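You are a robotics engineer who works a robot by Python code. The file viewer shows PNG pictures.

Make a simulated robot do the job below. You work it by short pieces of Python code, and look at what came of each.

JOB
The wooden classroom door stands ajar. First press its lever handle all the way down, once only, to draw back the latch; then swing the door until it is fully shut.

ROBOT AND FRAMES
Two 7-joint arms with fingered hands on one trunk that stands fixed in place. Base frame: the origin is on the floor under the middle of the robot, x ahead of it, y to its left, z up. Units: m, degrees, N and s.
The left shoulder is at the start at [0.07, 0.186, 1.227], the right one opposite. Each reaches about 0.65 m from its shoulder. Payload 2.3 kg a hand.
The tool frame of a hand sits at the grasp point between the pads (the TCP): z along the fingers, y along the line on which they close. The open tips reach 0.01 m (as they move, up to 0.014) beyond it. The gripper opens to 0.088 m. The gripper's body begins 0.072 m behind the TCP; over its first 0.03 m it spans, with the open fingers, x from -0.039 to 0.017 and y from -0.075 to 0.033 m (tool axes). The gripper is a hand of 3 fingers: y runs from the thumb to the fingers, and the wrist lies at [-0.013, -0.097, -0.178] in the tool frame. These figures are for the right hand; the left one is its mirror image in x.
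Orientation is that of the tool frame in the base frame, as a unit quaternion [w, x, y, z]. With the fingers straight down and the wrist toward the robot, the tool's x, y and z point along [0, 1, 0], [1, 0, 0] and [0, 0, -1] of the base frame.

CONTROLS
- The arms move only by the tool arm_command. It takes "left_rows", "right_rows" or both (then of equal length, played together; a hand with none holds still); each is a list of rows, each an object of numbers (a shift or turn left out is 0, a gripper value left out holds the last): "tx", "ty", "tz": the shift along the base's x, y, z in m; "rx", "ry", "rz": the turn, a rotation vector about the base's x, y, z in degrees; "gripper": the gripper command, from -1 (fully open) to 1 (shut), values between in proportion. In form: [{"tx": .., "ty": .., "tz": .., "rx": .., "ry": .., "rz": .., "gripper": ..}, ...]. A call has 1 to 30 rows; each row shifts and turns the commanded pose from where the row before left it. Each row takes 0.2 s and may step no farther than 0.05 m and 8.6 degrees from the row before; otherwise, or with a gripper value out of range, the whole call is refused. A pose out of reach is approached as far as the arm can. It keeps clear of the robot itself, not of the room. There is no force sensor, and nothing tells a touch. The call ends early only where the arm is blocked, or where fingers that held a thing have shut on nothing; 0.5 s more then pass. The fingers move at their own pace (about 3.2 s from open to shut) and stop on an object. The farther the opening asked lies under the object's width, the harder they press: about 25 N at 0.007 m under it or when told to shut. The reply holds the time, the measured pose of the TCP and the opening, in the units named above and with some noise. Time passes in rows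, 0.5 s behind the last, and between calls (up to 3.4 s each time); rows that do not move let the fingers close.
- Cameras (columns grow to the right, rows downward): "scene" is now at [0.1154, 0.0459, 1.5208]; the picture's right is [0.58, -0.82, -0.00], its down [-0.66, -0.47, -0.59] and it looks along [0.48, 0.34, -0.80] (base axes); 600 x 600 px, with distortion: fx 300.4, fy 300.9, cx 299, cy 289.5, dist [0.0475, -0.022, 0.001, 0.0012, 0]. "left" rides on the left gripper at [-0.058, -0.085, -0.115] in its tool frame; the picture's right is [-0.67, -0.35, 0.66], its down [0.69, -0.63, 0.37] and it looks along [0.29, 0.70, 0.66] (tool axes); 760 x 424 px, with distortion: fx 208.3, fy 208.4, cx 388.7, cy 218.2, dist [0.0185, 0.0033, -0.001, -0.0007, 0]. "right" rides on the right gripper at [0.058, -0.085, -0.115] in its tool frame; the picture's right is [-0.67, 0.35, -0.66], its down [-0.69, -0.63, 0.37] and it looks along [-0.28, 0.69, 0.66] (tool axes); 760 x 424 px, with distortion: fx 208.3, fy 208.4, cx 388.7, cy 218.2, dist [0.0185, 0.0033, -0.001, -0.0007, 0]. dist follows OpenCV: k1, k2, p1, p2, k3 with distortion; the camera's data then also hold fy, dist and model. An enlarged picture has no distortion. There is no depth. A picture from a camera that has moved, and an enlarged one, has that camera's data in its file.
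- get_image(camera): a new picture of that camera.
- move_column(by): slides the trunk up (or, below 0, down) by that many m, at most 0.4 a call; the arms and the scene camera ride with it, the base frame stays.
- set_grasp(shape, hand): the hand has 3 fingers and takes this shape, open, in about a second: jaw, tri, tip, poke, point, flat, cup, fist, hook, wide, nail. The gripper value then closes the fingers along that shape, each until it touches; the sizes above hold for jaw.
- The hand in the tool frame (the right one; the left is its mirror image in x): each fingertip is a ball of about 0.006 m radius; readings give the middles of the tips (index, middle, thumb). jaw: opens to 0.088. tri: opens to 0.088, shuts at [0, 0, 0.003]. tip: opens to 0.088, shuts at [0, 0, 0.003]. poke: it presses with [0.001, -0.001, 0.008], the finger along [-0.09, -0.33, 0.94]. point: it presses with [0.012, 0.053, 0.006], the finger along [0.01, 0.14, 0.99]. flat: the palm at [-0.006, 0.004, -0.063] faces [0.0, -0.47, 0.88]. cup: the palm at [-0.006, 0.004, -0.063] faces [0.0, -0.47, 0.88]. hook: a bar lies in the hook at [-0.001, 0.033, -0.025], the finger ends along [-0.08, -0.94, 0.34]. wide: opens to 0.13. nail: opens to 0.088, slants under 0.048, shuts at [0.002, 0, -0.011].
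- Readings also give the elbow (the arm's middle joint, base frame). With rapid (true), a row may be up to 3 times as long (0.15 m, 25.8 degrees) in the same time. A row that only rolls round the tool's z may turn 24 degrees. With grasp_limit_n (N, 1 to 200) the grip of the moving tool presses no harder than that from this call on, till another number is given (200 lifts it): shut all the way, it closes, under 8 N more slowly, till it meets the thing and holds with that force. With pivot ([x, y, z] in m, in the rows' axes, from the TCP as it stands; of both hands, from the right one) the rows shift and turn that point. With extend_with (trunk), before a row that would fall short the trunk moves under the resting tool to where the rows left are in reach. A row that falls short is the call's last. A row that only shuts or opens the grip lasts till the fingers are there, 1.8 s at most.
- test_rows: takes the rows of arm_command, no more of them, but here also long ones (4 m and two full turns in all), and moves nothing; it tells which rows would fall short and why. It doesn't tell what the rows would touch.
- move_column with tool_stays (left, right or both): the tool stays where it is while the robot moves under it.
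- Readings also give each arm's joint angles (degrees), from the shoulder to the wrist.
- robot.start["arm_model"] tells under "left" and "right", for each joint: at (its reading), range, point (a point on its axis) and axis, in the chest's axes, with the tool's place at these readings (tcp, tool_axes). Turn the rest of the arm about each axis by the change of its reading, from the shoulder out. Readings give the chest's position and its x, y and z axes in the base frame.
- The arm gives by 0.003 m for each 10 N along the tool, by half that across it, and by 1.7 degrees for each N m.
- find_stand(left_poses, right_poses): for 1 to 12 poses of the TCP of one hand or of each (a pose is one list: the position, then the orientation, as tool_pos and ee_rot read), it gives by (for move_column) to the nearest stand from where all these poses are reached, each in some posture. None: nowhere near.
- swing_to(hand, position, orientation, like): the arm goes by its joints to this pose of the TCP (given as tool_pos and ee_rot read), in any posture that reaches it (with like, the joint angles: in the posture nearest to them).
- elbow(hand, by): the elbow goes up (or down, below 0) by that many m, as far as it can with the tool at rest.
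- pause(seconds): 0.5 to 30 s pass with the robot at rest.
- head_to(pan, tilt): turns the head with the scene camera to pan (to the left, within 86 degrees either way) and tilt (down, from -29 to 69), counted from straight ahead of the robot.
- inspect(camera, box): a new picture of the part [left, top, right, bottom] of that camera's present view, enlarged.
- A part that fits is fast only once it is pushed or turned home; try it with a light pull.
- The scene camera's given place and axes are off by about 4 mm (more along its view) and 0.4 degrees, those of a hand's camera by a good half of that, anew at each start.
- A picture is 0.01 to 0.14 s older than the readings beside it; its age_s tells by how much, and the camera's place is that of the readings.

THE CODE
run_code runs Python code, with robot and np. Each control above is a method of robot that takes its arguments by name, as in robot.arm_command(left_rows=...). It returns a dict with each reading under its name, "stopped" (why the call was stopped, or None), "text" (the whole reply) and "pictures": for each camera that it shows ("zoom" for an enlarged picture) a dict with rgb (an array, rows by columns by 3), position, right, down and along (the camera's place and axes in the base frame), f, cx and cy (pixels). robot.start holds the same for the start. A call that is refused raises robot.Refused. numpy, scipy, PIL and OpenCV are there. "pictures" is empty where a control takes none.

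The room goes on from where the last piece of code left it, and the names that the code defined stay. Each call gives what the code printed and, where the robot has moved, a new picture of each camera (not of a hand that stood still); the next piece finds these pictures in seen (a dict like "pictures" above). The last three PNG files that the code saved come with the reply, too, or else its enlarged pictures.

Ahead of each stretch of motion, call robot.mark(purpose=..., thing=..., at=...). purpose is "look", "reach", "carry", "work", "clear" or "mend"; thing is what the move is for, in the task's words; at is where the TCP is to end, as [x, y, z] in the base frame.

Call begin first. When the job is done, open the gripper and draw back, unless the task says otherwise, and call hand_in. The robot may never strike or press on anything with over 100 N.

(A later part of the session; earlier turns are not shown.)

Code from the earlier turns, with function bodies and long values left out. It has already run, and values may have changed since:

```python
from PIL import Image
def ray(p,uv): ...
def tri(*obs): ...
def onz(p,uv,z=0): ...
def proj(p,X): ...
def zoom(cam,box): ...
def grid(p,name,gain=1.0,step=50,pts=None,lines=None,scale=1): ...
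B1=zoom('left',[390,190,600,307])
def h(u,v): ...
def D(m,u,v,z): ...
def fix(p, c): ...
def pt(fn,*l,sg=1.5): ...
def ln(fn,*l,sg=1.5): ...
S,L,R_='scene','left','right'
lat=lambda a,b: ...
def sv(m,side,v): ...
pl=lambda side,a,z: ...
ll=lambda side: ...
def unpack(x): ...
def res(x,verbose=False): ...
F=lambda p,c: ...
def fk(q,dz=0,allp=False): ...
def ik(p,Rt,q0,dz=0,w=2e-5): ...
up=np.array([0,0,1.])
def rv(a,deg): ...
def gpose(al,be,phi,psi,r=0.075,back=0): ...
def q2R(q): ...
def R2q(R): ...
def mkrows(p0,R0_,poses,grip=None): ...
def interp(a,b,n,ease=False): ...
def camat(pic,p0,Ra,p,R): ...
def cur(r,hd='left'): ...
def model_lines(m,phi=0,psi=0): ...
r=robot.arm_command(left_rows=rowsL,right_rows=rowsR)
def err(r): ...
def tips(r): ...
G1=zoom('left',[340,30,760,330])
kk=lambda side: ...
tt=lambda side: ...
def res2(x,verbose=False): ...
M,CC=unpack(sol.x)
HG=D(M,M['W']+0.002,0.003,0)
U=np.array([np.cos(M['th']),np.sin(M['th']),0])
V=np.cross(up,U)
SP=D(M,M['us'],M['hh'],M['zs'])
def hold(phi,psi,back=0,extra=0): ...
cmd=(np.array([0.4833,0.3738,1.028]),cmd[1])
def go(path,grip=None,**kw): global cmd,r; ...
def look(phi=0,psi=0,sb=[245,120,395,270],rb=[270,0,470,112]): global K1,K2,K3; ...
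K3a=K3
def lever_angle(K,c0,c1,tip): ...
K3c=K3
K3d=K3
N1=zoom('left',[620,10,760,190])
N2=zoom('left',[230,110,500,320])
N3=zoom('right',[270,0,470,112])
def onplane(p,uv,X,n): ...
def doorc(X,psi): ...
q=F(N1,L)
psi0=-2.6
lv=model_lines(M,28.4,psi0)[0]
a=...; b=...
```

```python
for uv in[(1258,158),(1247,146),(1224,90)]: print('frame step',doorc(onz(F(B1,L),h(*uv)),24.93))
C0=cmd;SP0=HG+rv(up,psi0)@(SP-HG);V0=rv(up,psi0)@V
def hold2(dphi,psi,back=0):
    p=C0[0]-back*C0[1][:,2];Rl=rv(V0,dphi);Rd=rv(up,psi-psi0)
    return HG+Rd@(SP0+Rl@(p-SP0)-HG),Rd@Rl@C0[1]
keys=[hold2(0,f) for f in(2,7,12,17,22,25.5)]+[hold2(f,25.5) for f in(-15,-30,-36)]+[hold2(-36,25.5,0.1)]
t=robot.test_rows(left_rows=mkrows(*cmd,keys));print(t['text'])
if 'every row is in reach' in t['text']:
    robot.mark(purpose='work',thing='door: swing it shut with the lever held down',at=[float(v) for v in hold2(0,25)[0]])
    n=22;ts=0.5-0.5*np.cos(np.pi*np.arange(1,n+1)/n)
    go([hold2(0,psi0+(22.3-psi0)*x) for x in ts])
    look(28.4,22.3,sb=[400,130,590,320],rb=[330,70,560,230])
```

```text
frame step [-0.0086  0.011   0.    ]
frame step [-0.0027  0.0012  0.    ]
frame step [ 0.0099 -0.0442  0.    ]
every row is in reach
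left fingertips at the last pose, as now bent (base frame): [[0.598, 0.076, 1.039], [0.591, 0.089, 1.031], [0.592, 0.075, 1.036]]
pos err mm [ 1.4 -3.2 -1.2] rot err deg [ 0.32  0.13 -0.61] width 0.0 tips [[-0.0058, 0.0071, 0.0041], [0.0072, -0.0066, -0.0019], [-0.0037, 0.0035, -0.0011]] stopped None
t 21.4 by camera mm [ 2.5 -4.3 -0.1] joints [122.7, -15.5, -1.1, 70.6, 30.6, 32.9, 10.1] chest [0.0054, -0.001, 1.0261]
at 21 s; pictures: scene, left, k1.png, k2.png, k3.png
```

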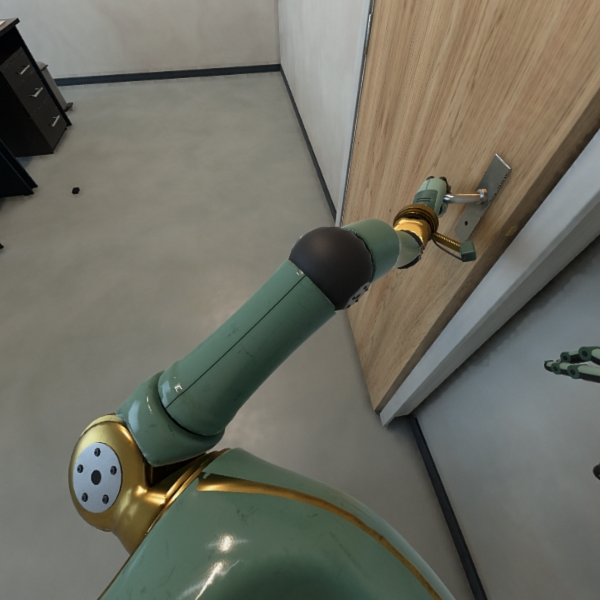

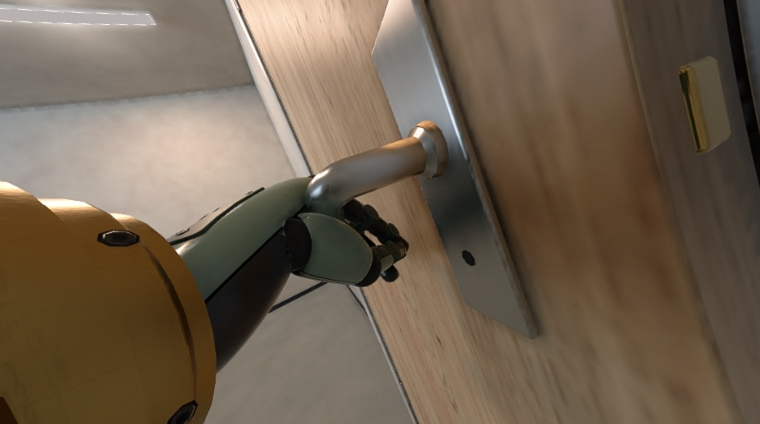

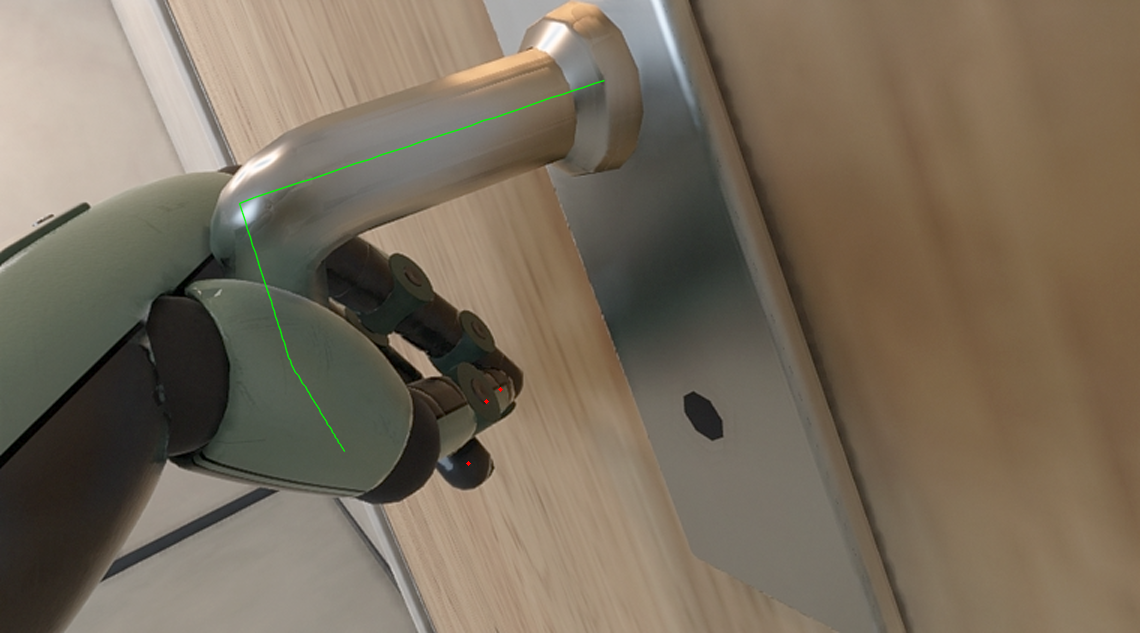

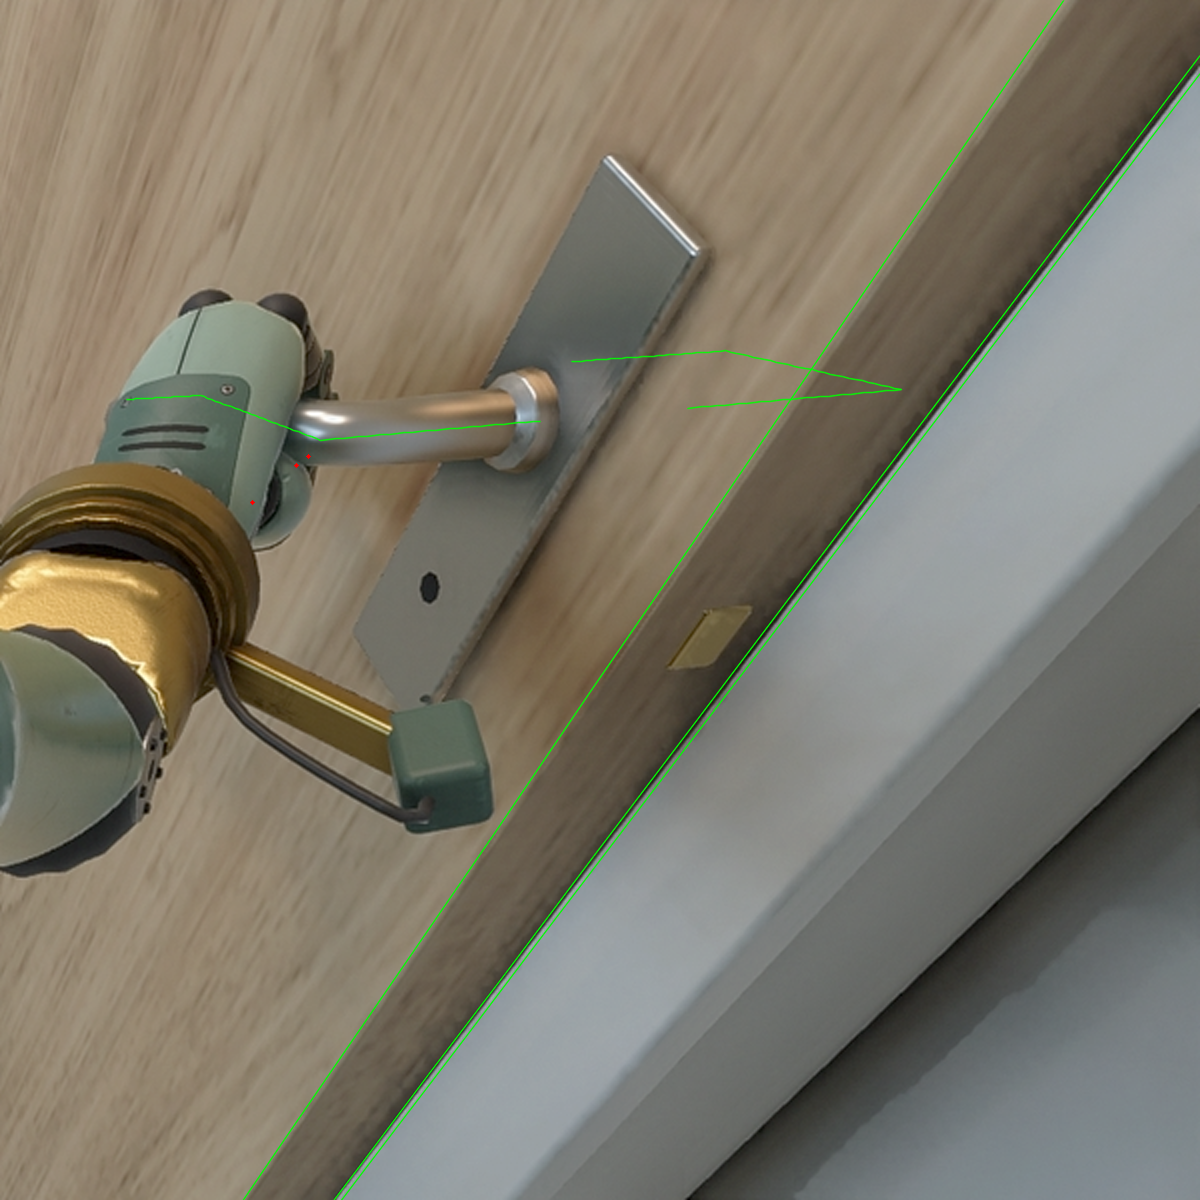

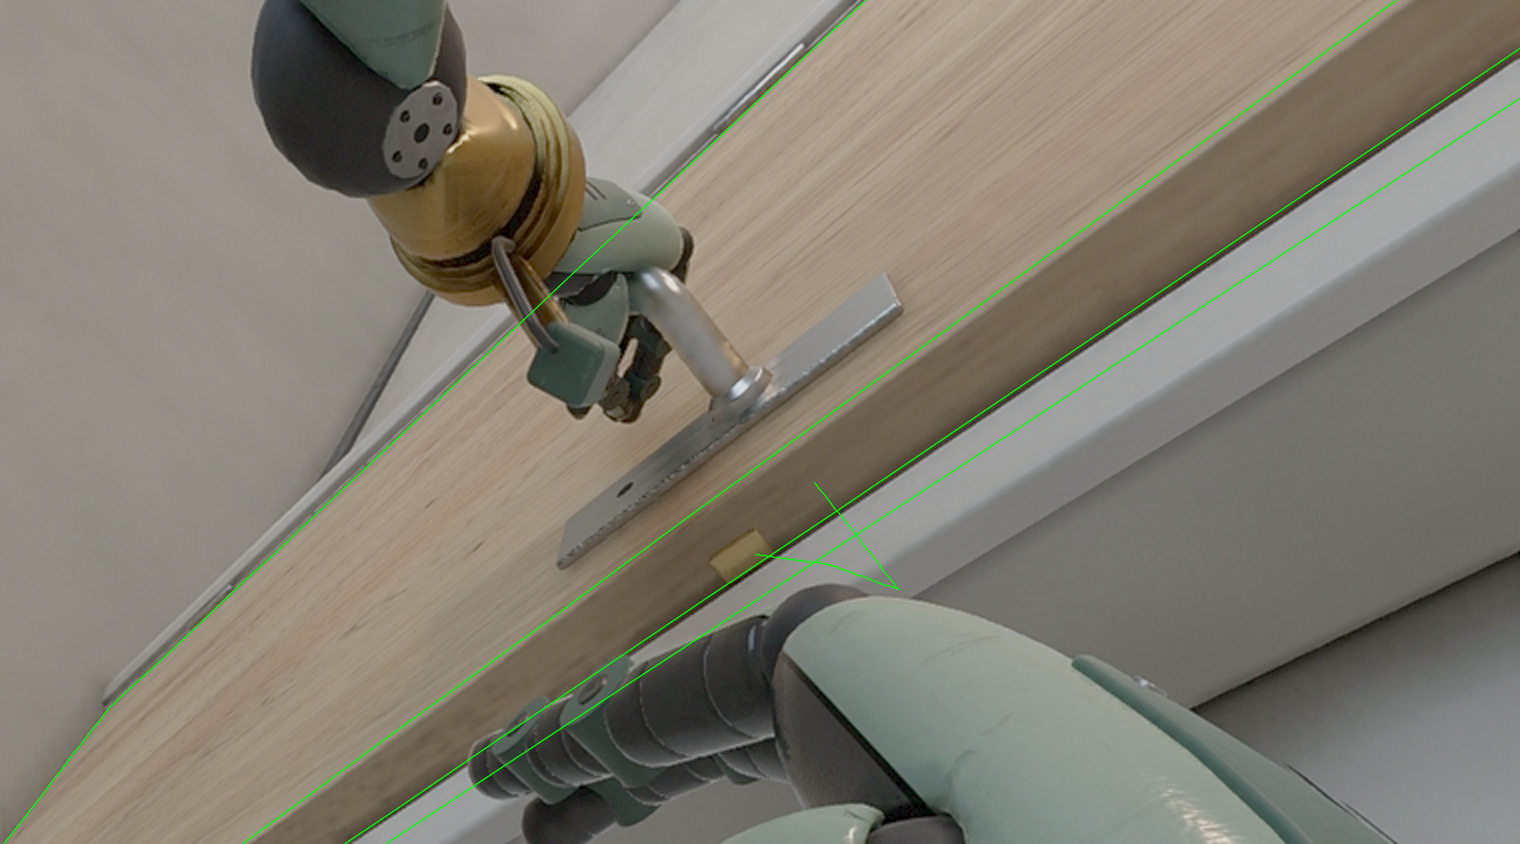

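```python
Kp=(K1,K2,K3)
n=7;ts=np.sin(0.5*np.pi*(np.arange(1,n+1)/n))**1.6
go([hold2(0,22.3+(25.1-22.3)*x) for x in ts])
look(31,24.93,sb=[400,130,590,320],rb=[330,70,560,230])
```

```text
pos err mm [ 0.3 -1.7  0.1] rot err deg [ 0.01 -0.03 -0.41] width 0.0 tips [[-0.0062, 0.0081, 0.0047], [0.0088, -0.0061, -0.0008], [-0.0037, 0.0035, -0.0011]] stopped None
t 23.3 by camera mm [ 0.9 -1.6  0. ] joints [113.3, -14.3, 7.8, 51.2, 49.7, 32.2, -18.5] chest [0.0028, -0.0, 1.0277]
at 23 s; pictures: scene, left, k1.png, k2.png, k3.png
```

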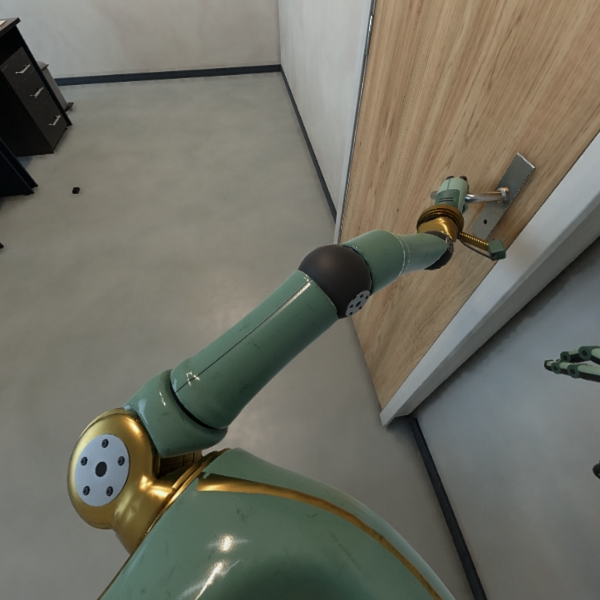

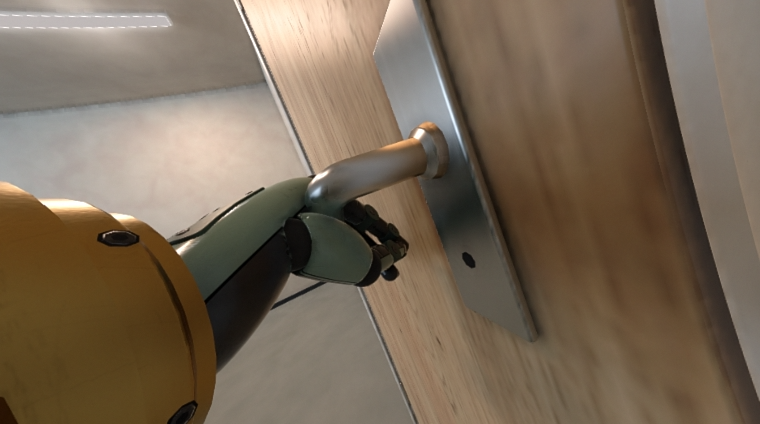

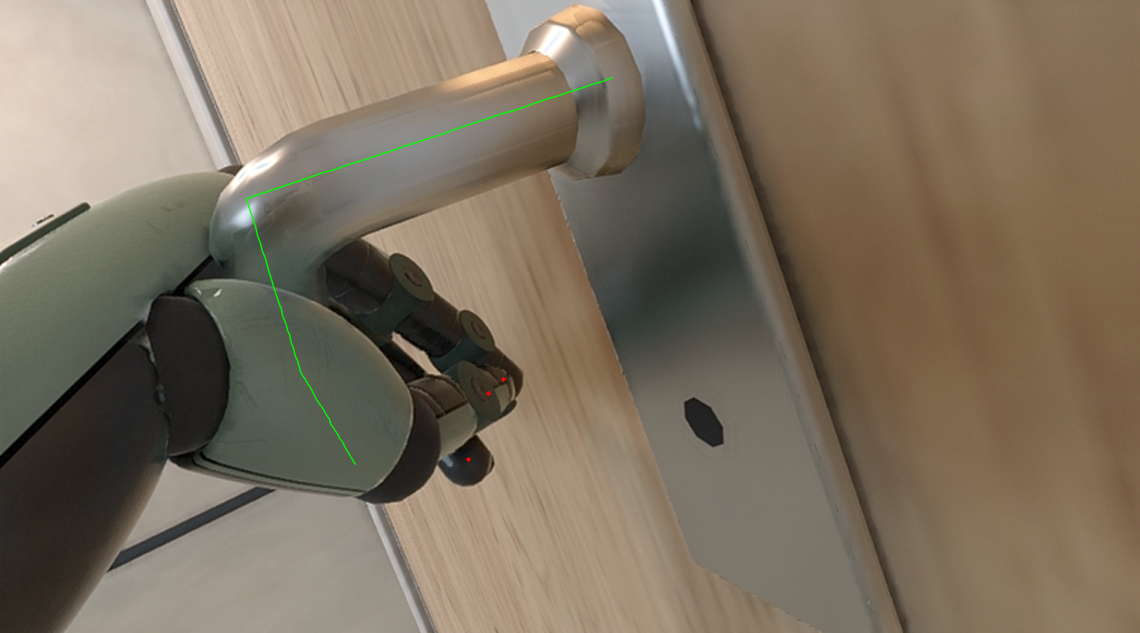

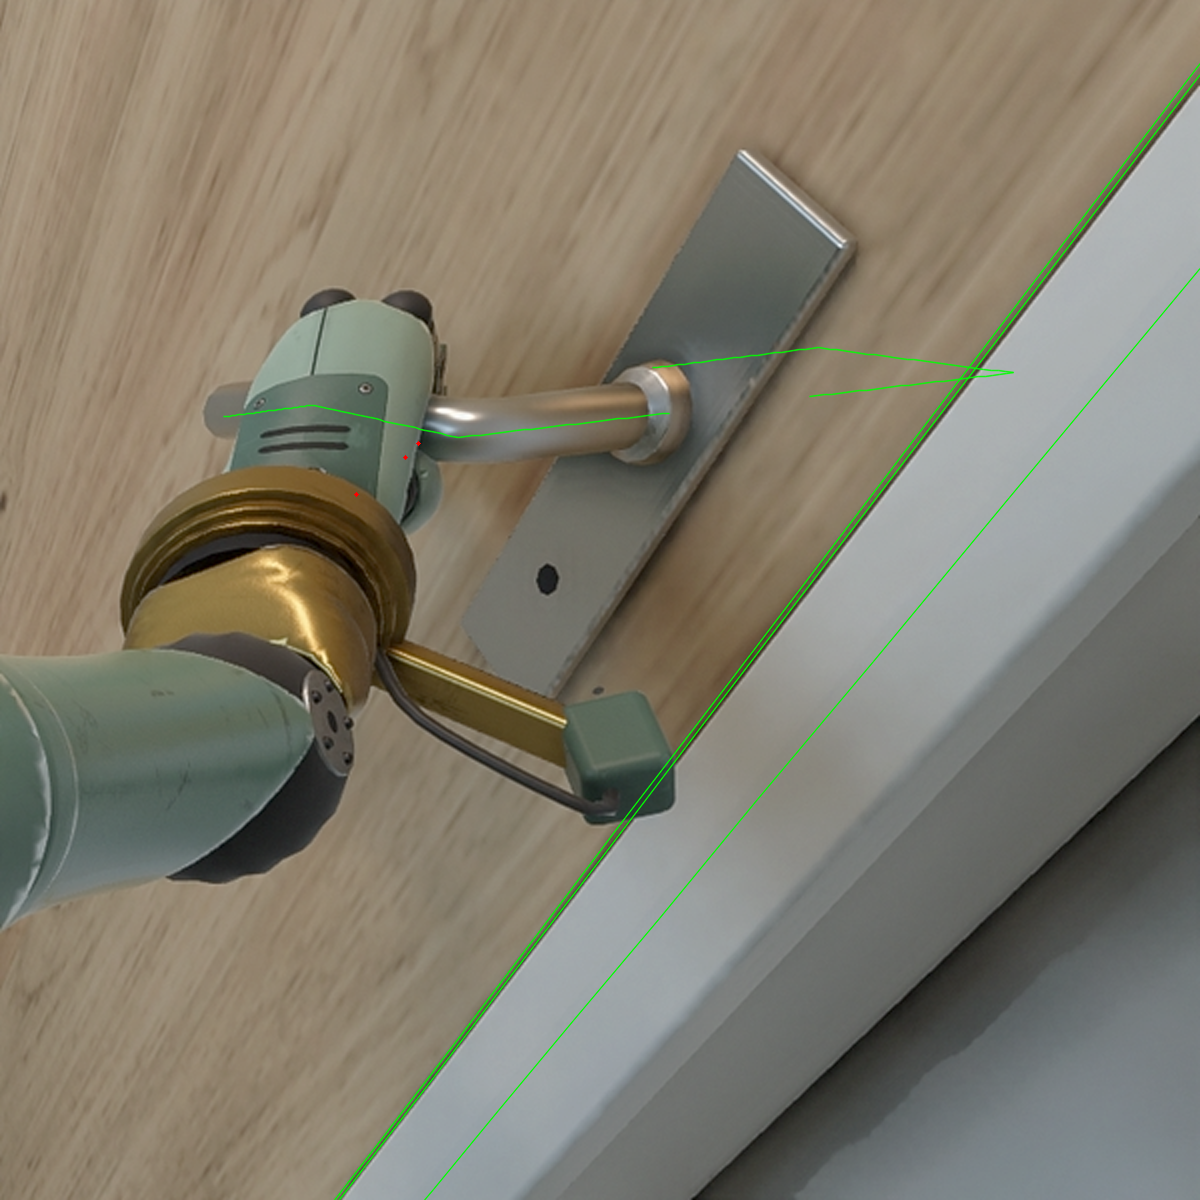

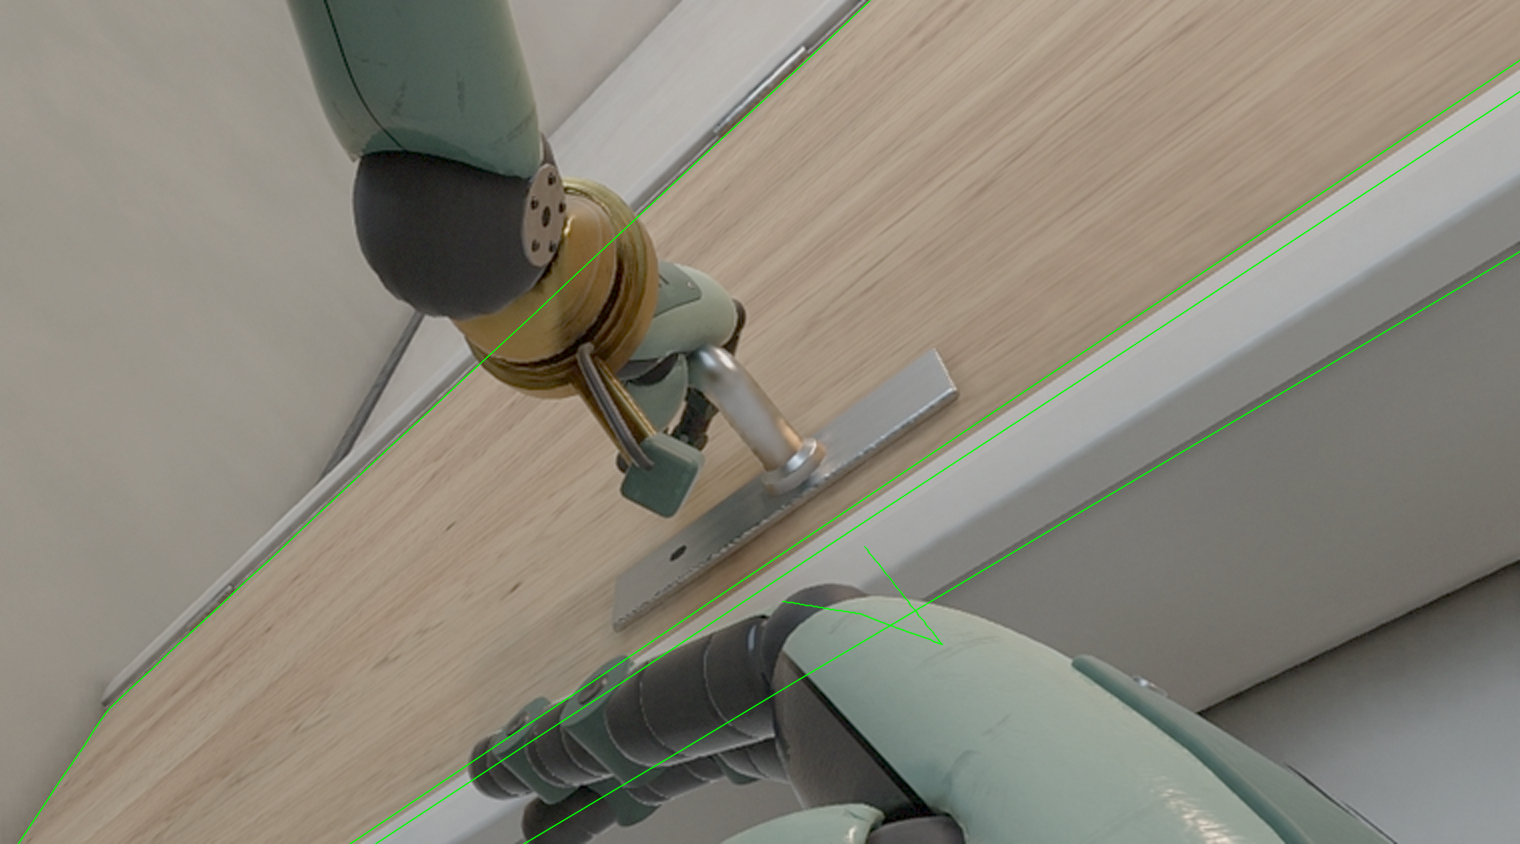

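```python
Q1=zoom('left',[560,120,760,330]);Q2=zoom('scene',[490,135,580,225])
go([hold2(0,25.25),hold2(0,25.38)])
Q3=zoom('left',[560,120,760,330]);Q4=zoom('scene',[490,135,580,225])
def side(name,*ps,g=1.5):
    im=np.hstack([p['rgb'] for p in ps]);Image.fromarray(np.clip(255*(im/255.)**(1/g),0,255).astype(np.uint8)).save(name)
side('q1.png',Q1,Q3,g=1.8);side('q2.png',Q2,Q4)
```

```text
pos err mm [-1.1  0.1  1.1] rot err deg [-0.22 -0.58 -0.71] width 0.0 tips [[-0.0062, 0.0081, 0.0047], [0.0084, -0.007, 0.0001], [-0.0052, 0.0037, -0.0011]] stopped None
t 24.0 by camera mm [-0.3  0.7  1.3] joints [111.4, -12.8, 11.2, 48.3, 49.0, 32.9, -22.3] chest [-0.0008, 0.0019, 1.0259]
at 24 s; pictures: scene, q1.png, q2.png
```

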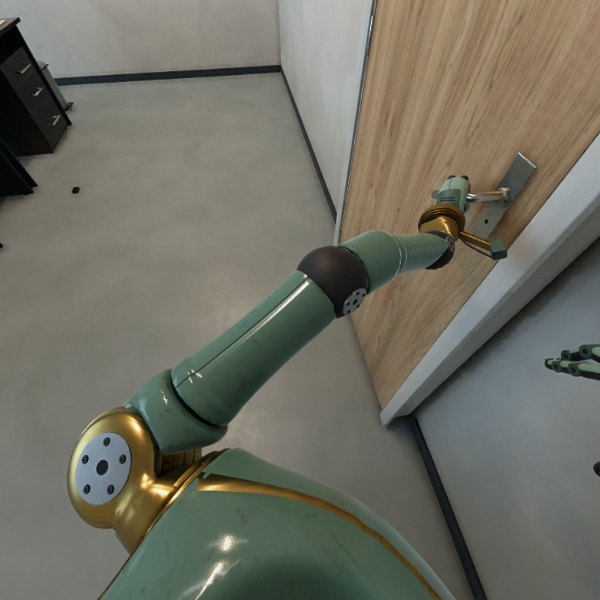

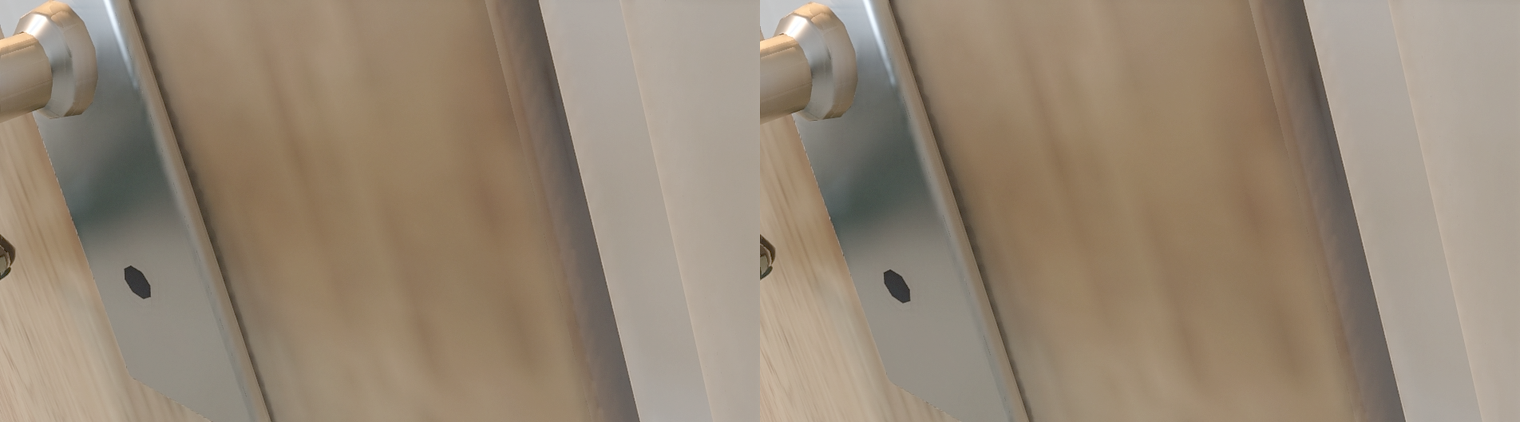

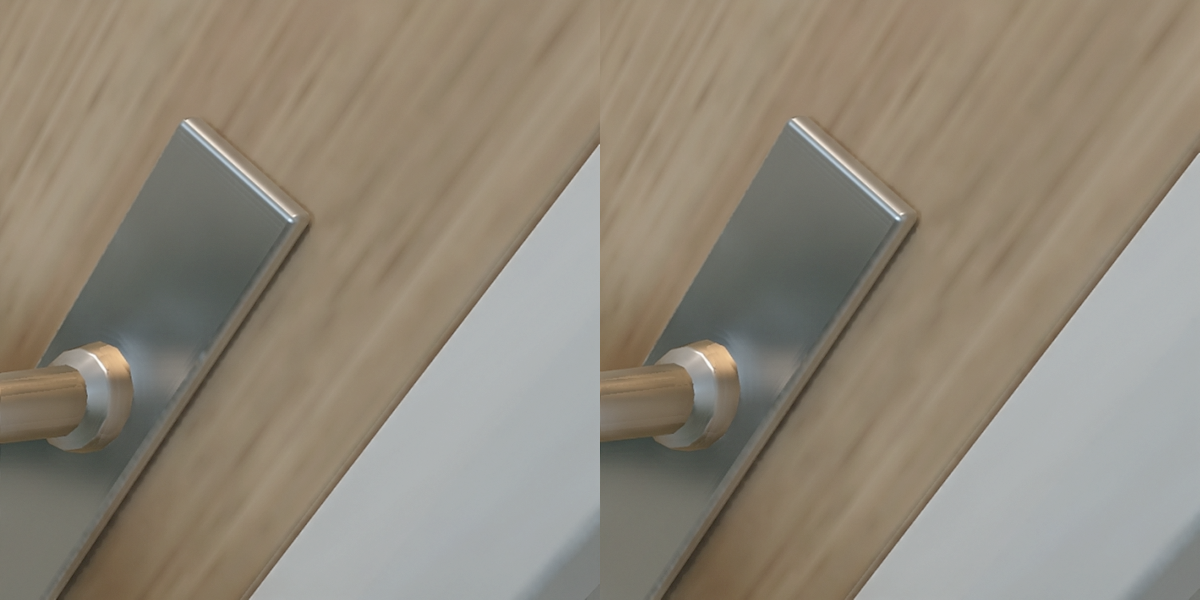

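```python
dph=[-1.5,-4.5,-9,-14,-19,-24,-28,-31.5,-34,-35.5]
ps=[25.2,25.05,25.0,24.95,24.9,24.9,24.85,24.75,24.6,24.4]
path=[hold2(a,b) for a,b in zip(dph,ps)];gr=np.linspace(0.7,-0.6,10)
t=robot.test_rows(left_rows=mkrows(*cmd,path,gr));print(t['text'])
if 'every row is in reach' in t['text']:
    robot.mark(purpose='clear',thing='lever handle: let it rise and let go',at=[float(v) for v in path[-1][0]])
    go(path,grip=gr)
    look(0,24.93,sb=[400,110,590,300],rb=[330,70,560,230])
```

```text
every row is in reach
left fingertips at the last pose, as now bent (base frame): [[0.687, 0.091, 1.013], [0.679, 0.104, 1.0], [0.681, 0.091, 1.011]]
pos err mm [ 0.1 -0.  -1.9] rot err deg [0.22 0.29 0.19] width 0.0717 tips [[-0.0046, 0.0409, 0.0043], [0.0085, 0.0407, 0.0031], [0.0, -0.0425, 0.0029]] stopped None
t 27.1 by camera mm [ 0.3 -2.2 -1.4] joints [104.0, -14.8, -3.2, 46.5, 23.8, 55.7, -11.4] chest [0.0052, -0.0021, 1.0265]
at 27 s; pictures: scene, left, k1.png, k2.png, k3.png
```

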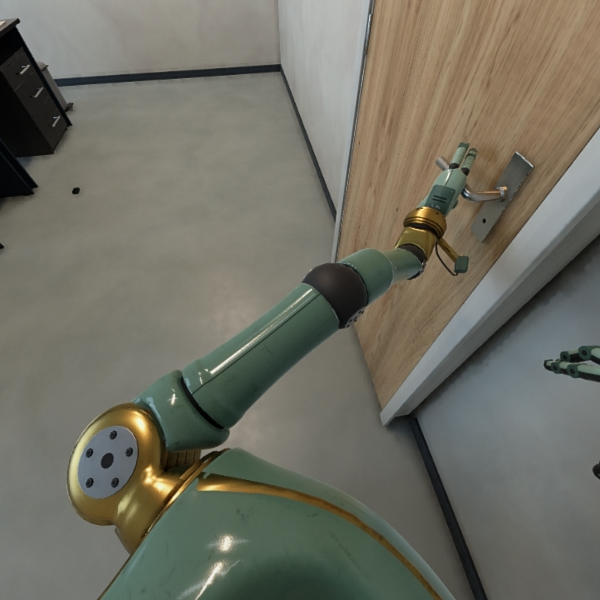

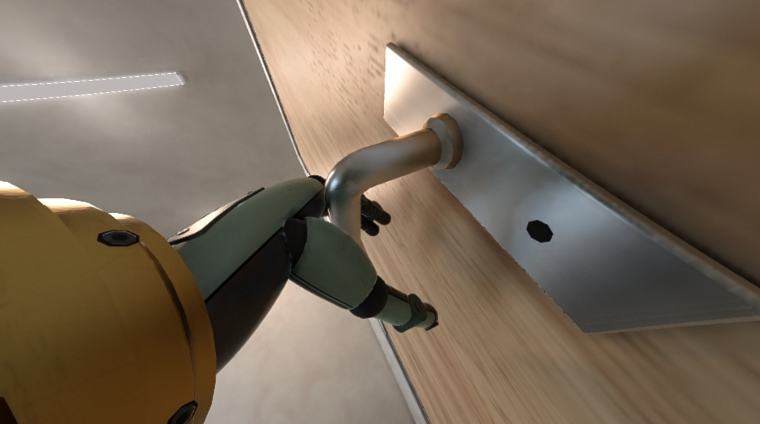

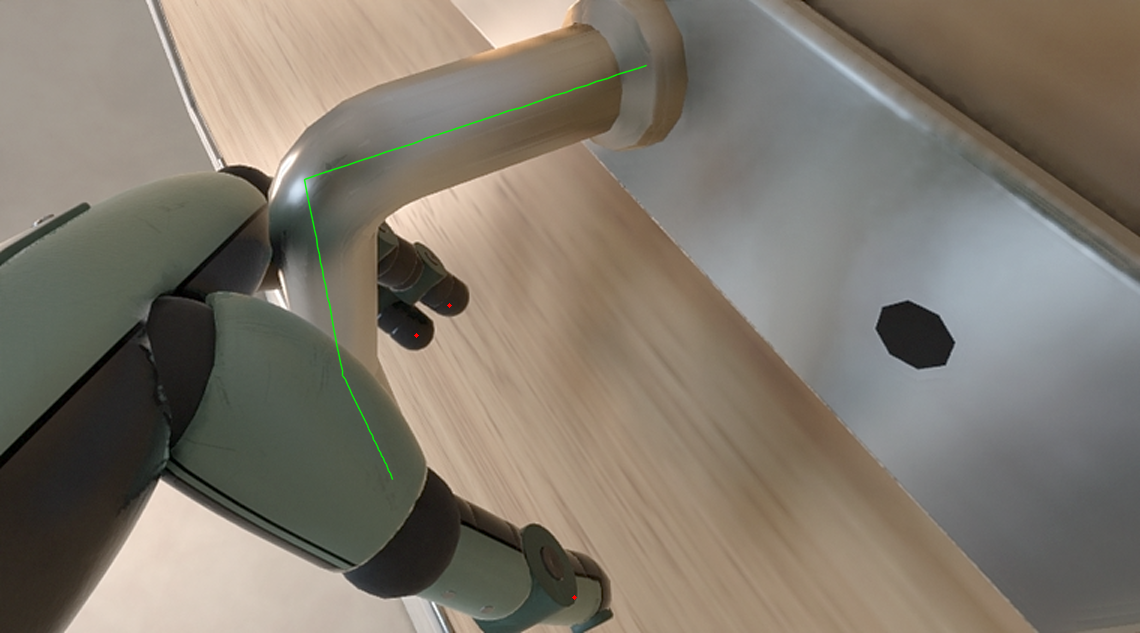

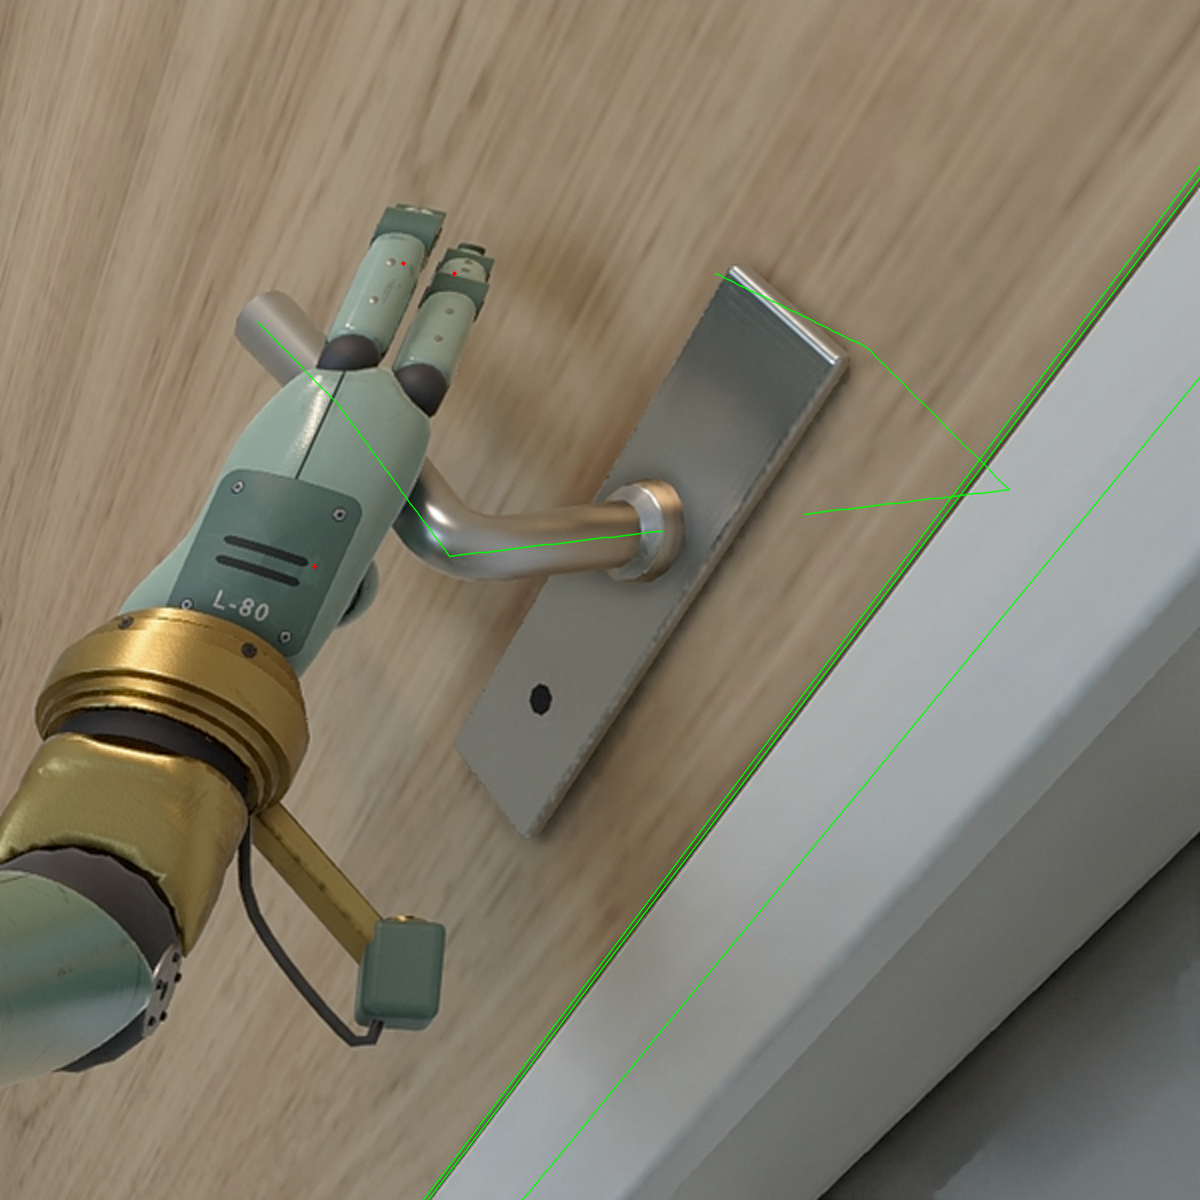

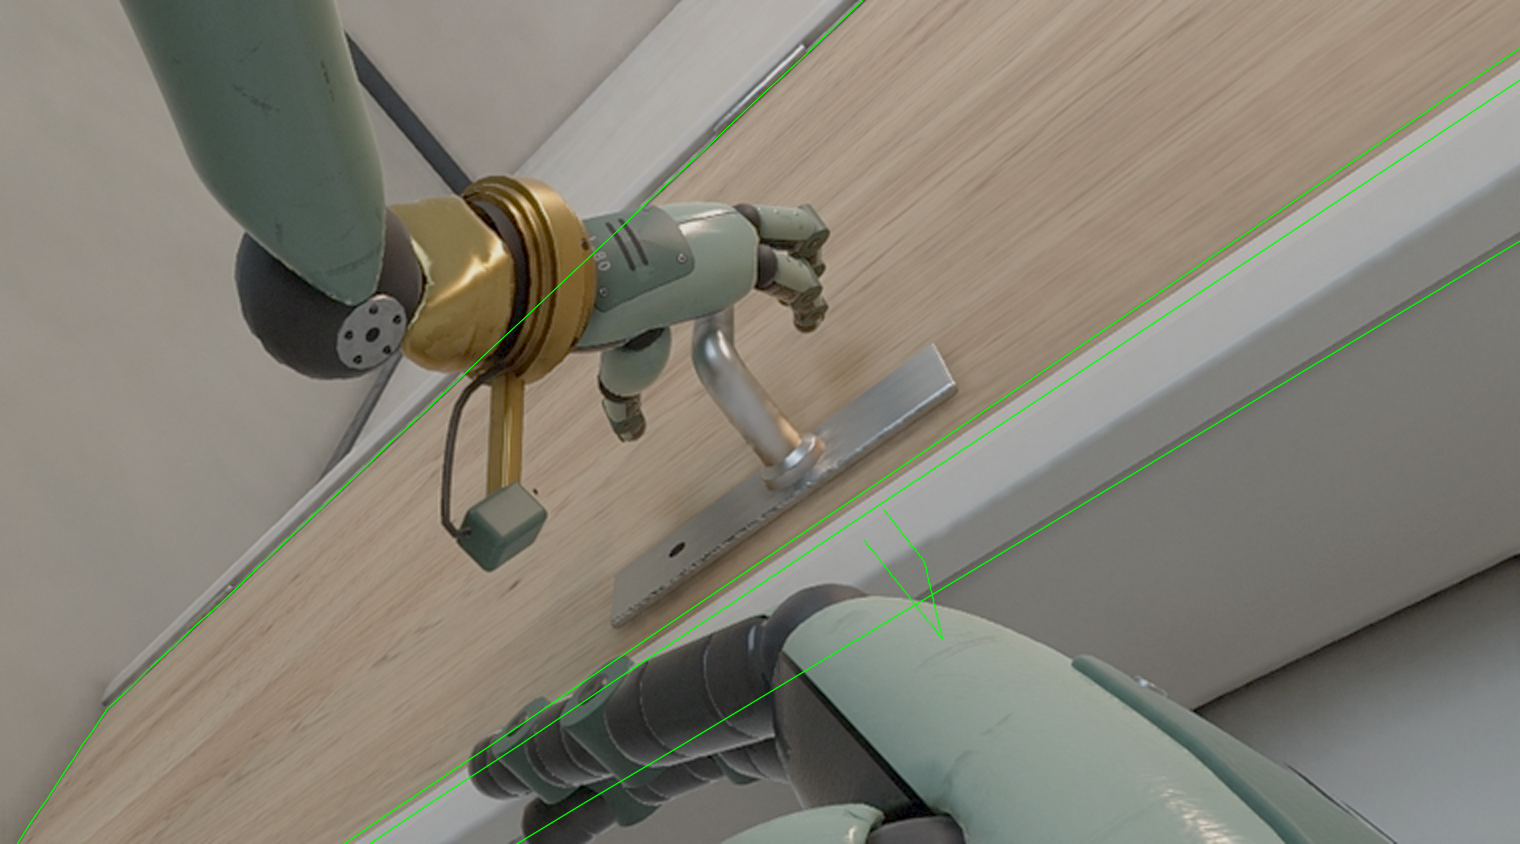

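```python
Vs=rv(up,24.93)@V
end=(cmd[0]-0.08*cmd[1][:,2]+0.14*Vs+0.02*up,cmd[1])
path=interp(cmd,end,10,True)
lv=model_lines(M,0,24.93)[0];lp_=np.array([a+(b-a)*t for a,b in zip(lv[:-1],lv[1:]) for t in np.linspace(0,1,15)])
cl=min(np.linalg.norm(lp_-(p+R@np.array(tp)),axis=1).min() for p,R in interp(cmd,end,60) for tp in r['left_fingertips'])-0.014
gr=[-0.7,-0.8,-0.9]+[-1]*7
t=robot.test_rows(left_rows=mkrows(*cmd,path,gr));print(cl,end[0],t['text'])
if cl>0.008 and 'every row is in reach' in t['text']:
    robot.mark(purpose='clear',thing='door and lever handle',at=[float(v) for v in end[0]])
    go(path,grip=gr)
    Q5=zoom('scene',[490,135,580,225]);side('q2.png',Q2,Q5)
    Q6=zoom('scene',[400,110,590,300]);ls=model_lines(M,0,24.93);grid(F(Q6,S),'q3.png',1.4,lines=ls[:1]+ls[2:3])
```

```text
0.015384621775624807 [0.5047 0.1916 1.0492] every row is in reach
left fingertips at the last pose, as now bent (base frame): [[0.52, 0.189, 1.087], [0.518, 0.203, 1.086], [0.496, 0.188, 1.007]]
pos err mm [-0.3 -0.2 -0.9] rot err deg [ 0.12  0.21 -0.09] width 0.0865 tips [[-0.0056, 0.0499, 0.0019], [0.0092, 0.0499, 0.0039], [0.0002, -0.05, 0.0012]] stopped None
t 30.1 by camera mm [-0.7 -4.4 -1.8] joints [144.5, -5.4, -3.9, 128.4, 6.9, 94.6, 8.0] chest [0.0045, -0.0016, 1.0263]
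at 30 s; pictures: scene, left, q2.png, q3.png
```

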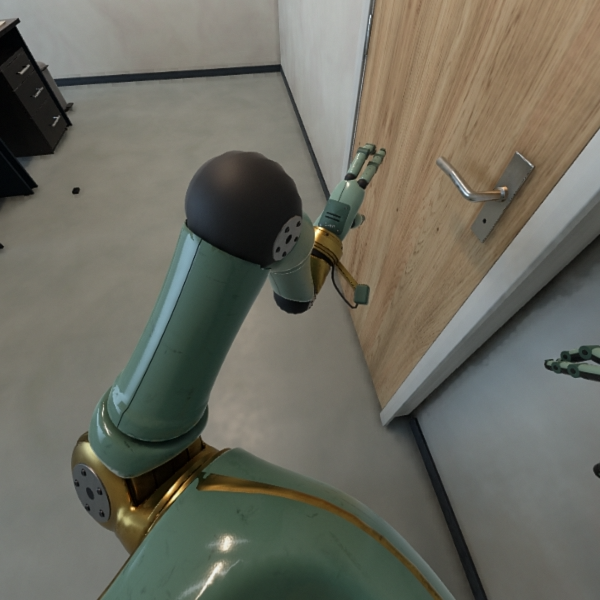

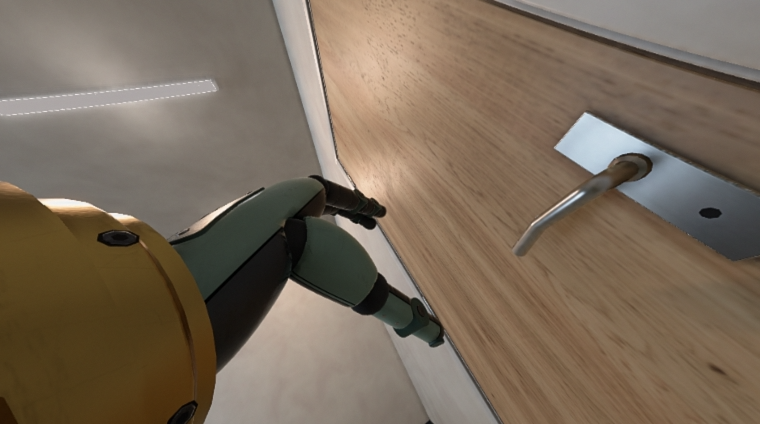

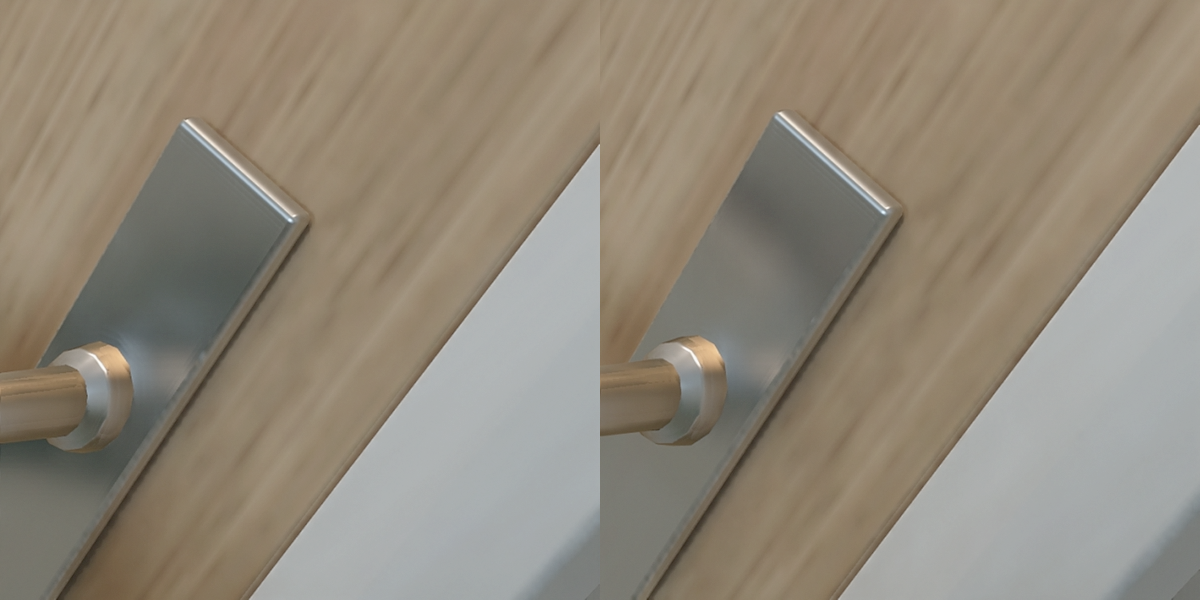

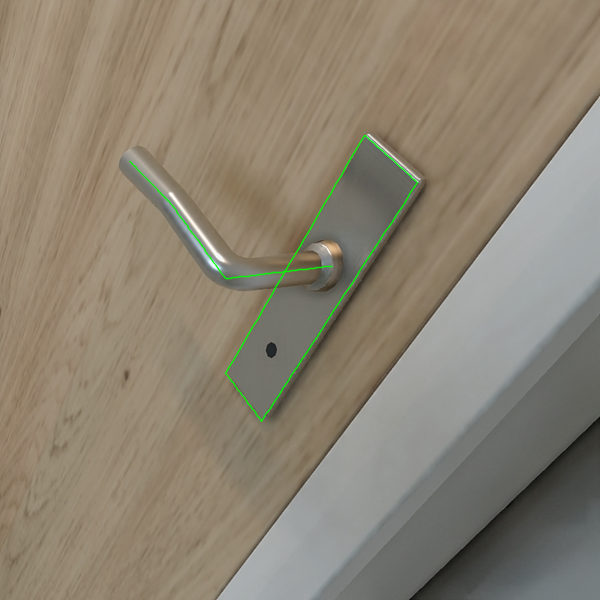

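Request:
hand_in()

```text
Handed in.
```

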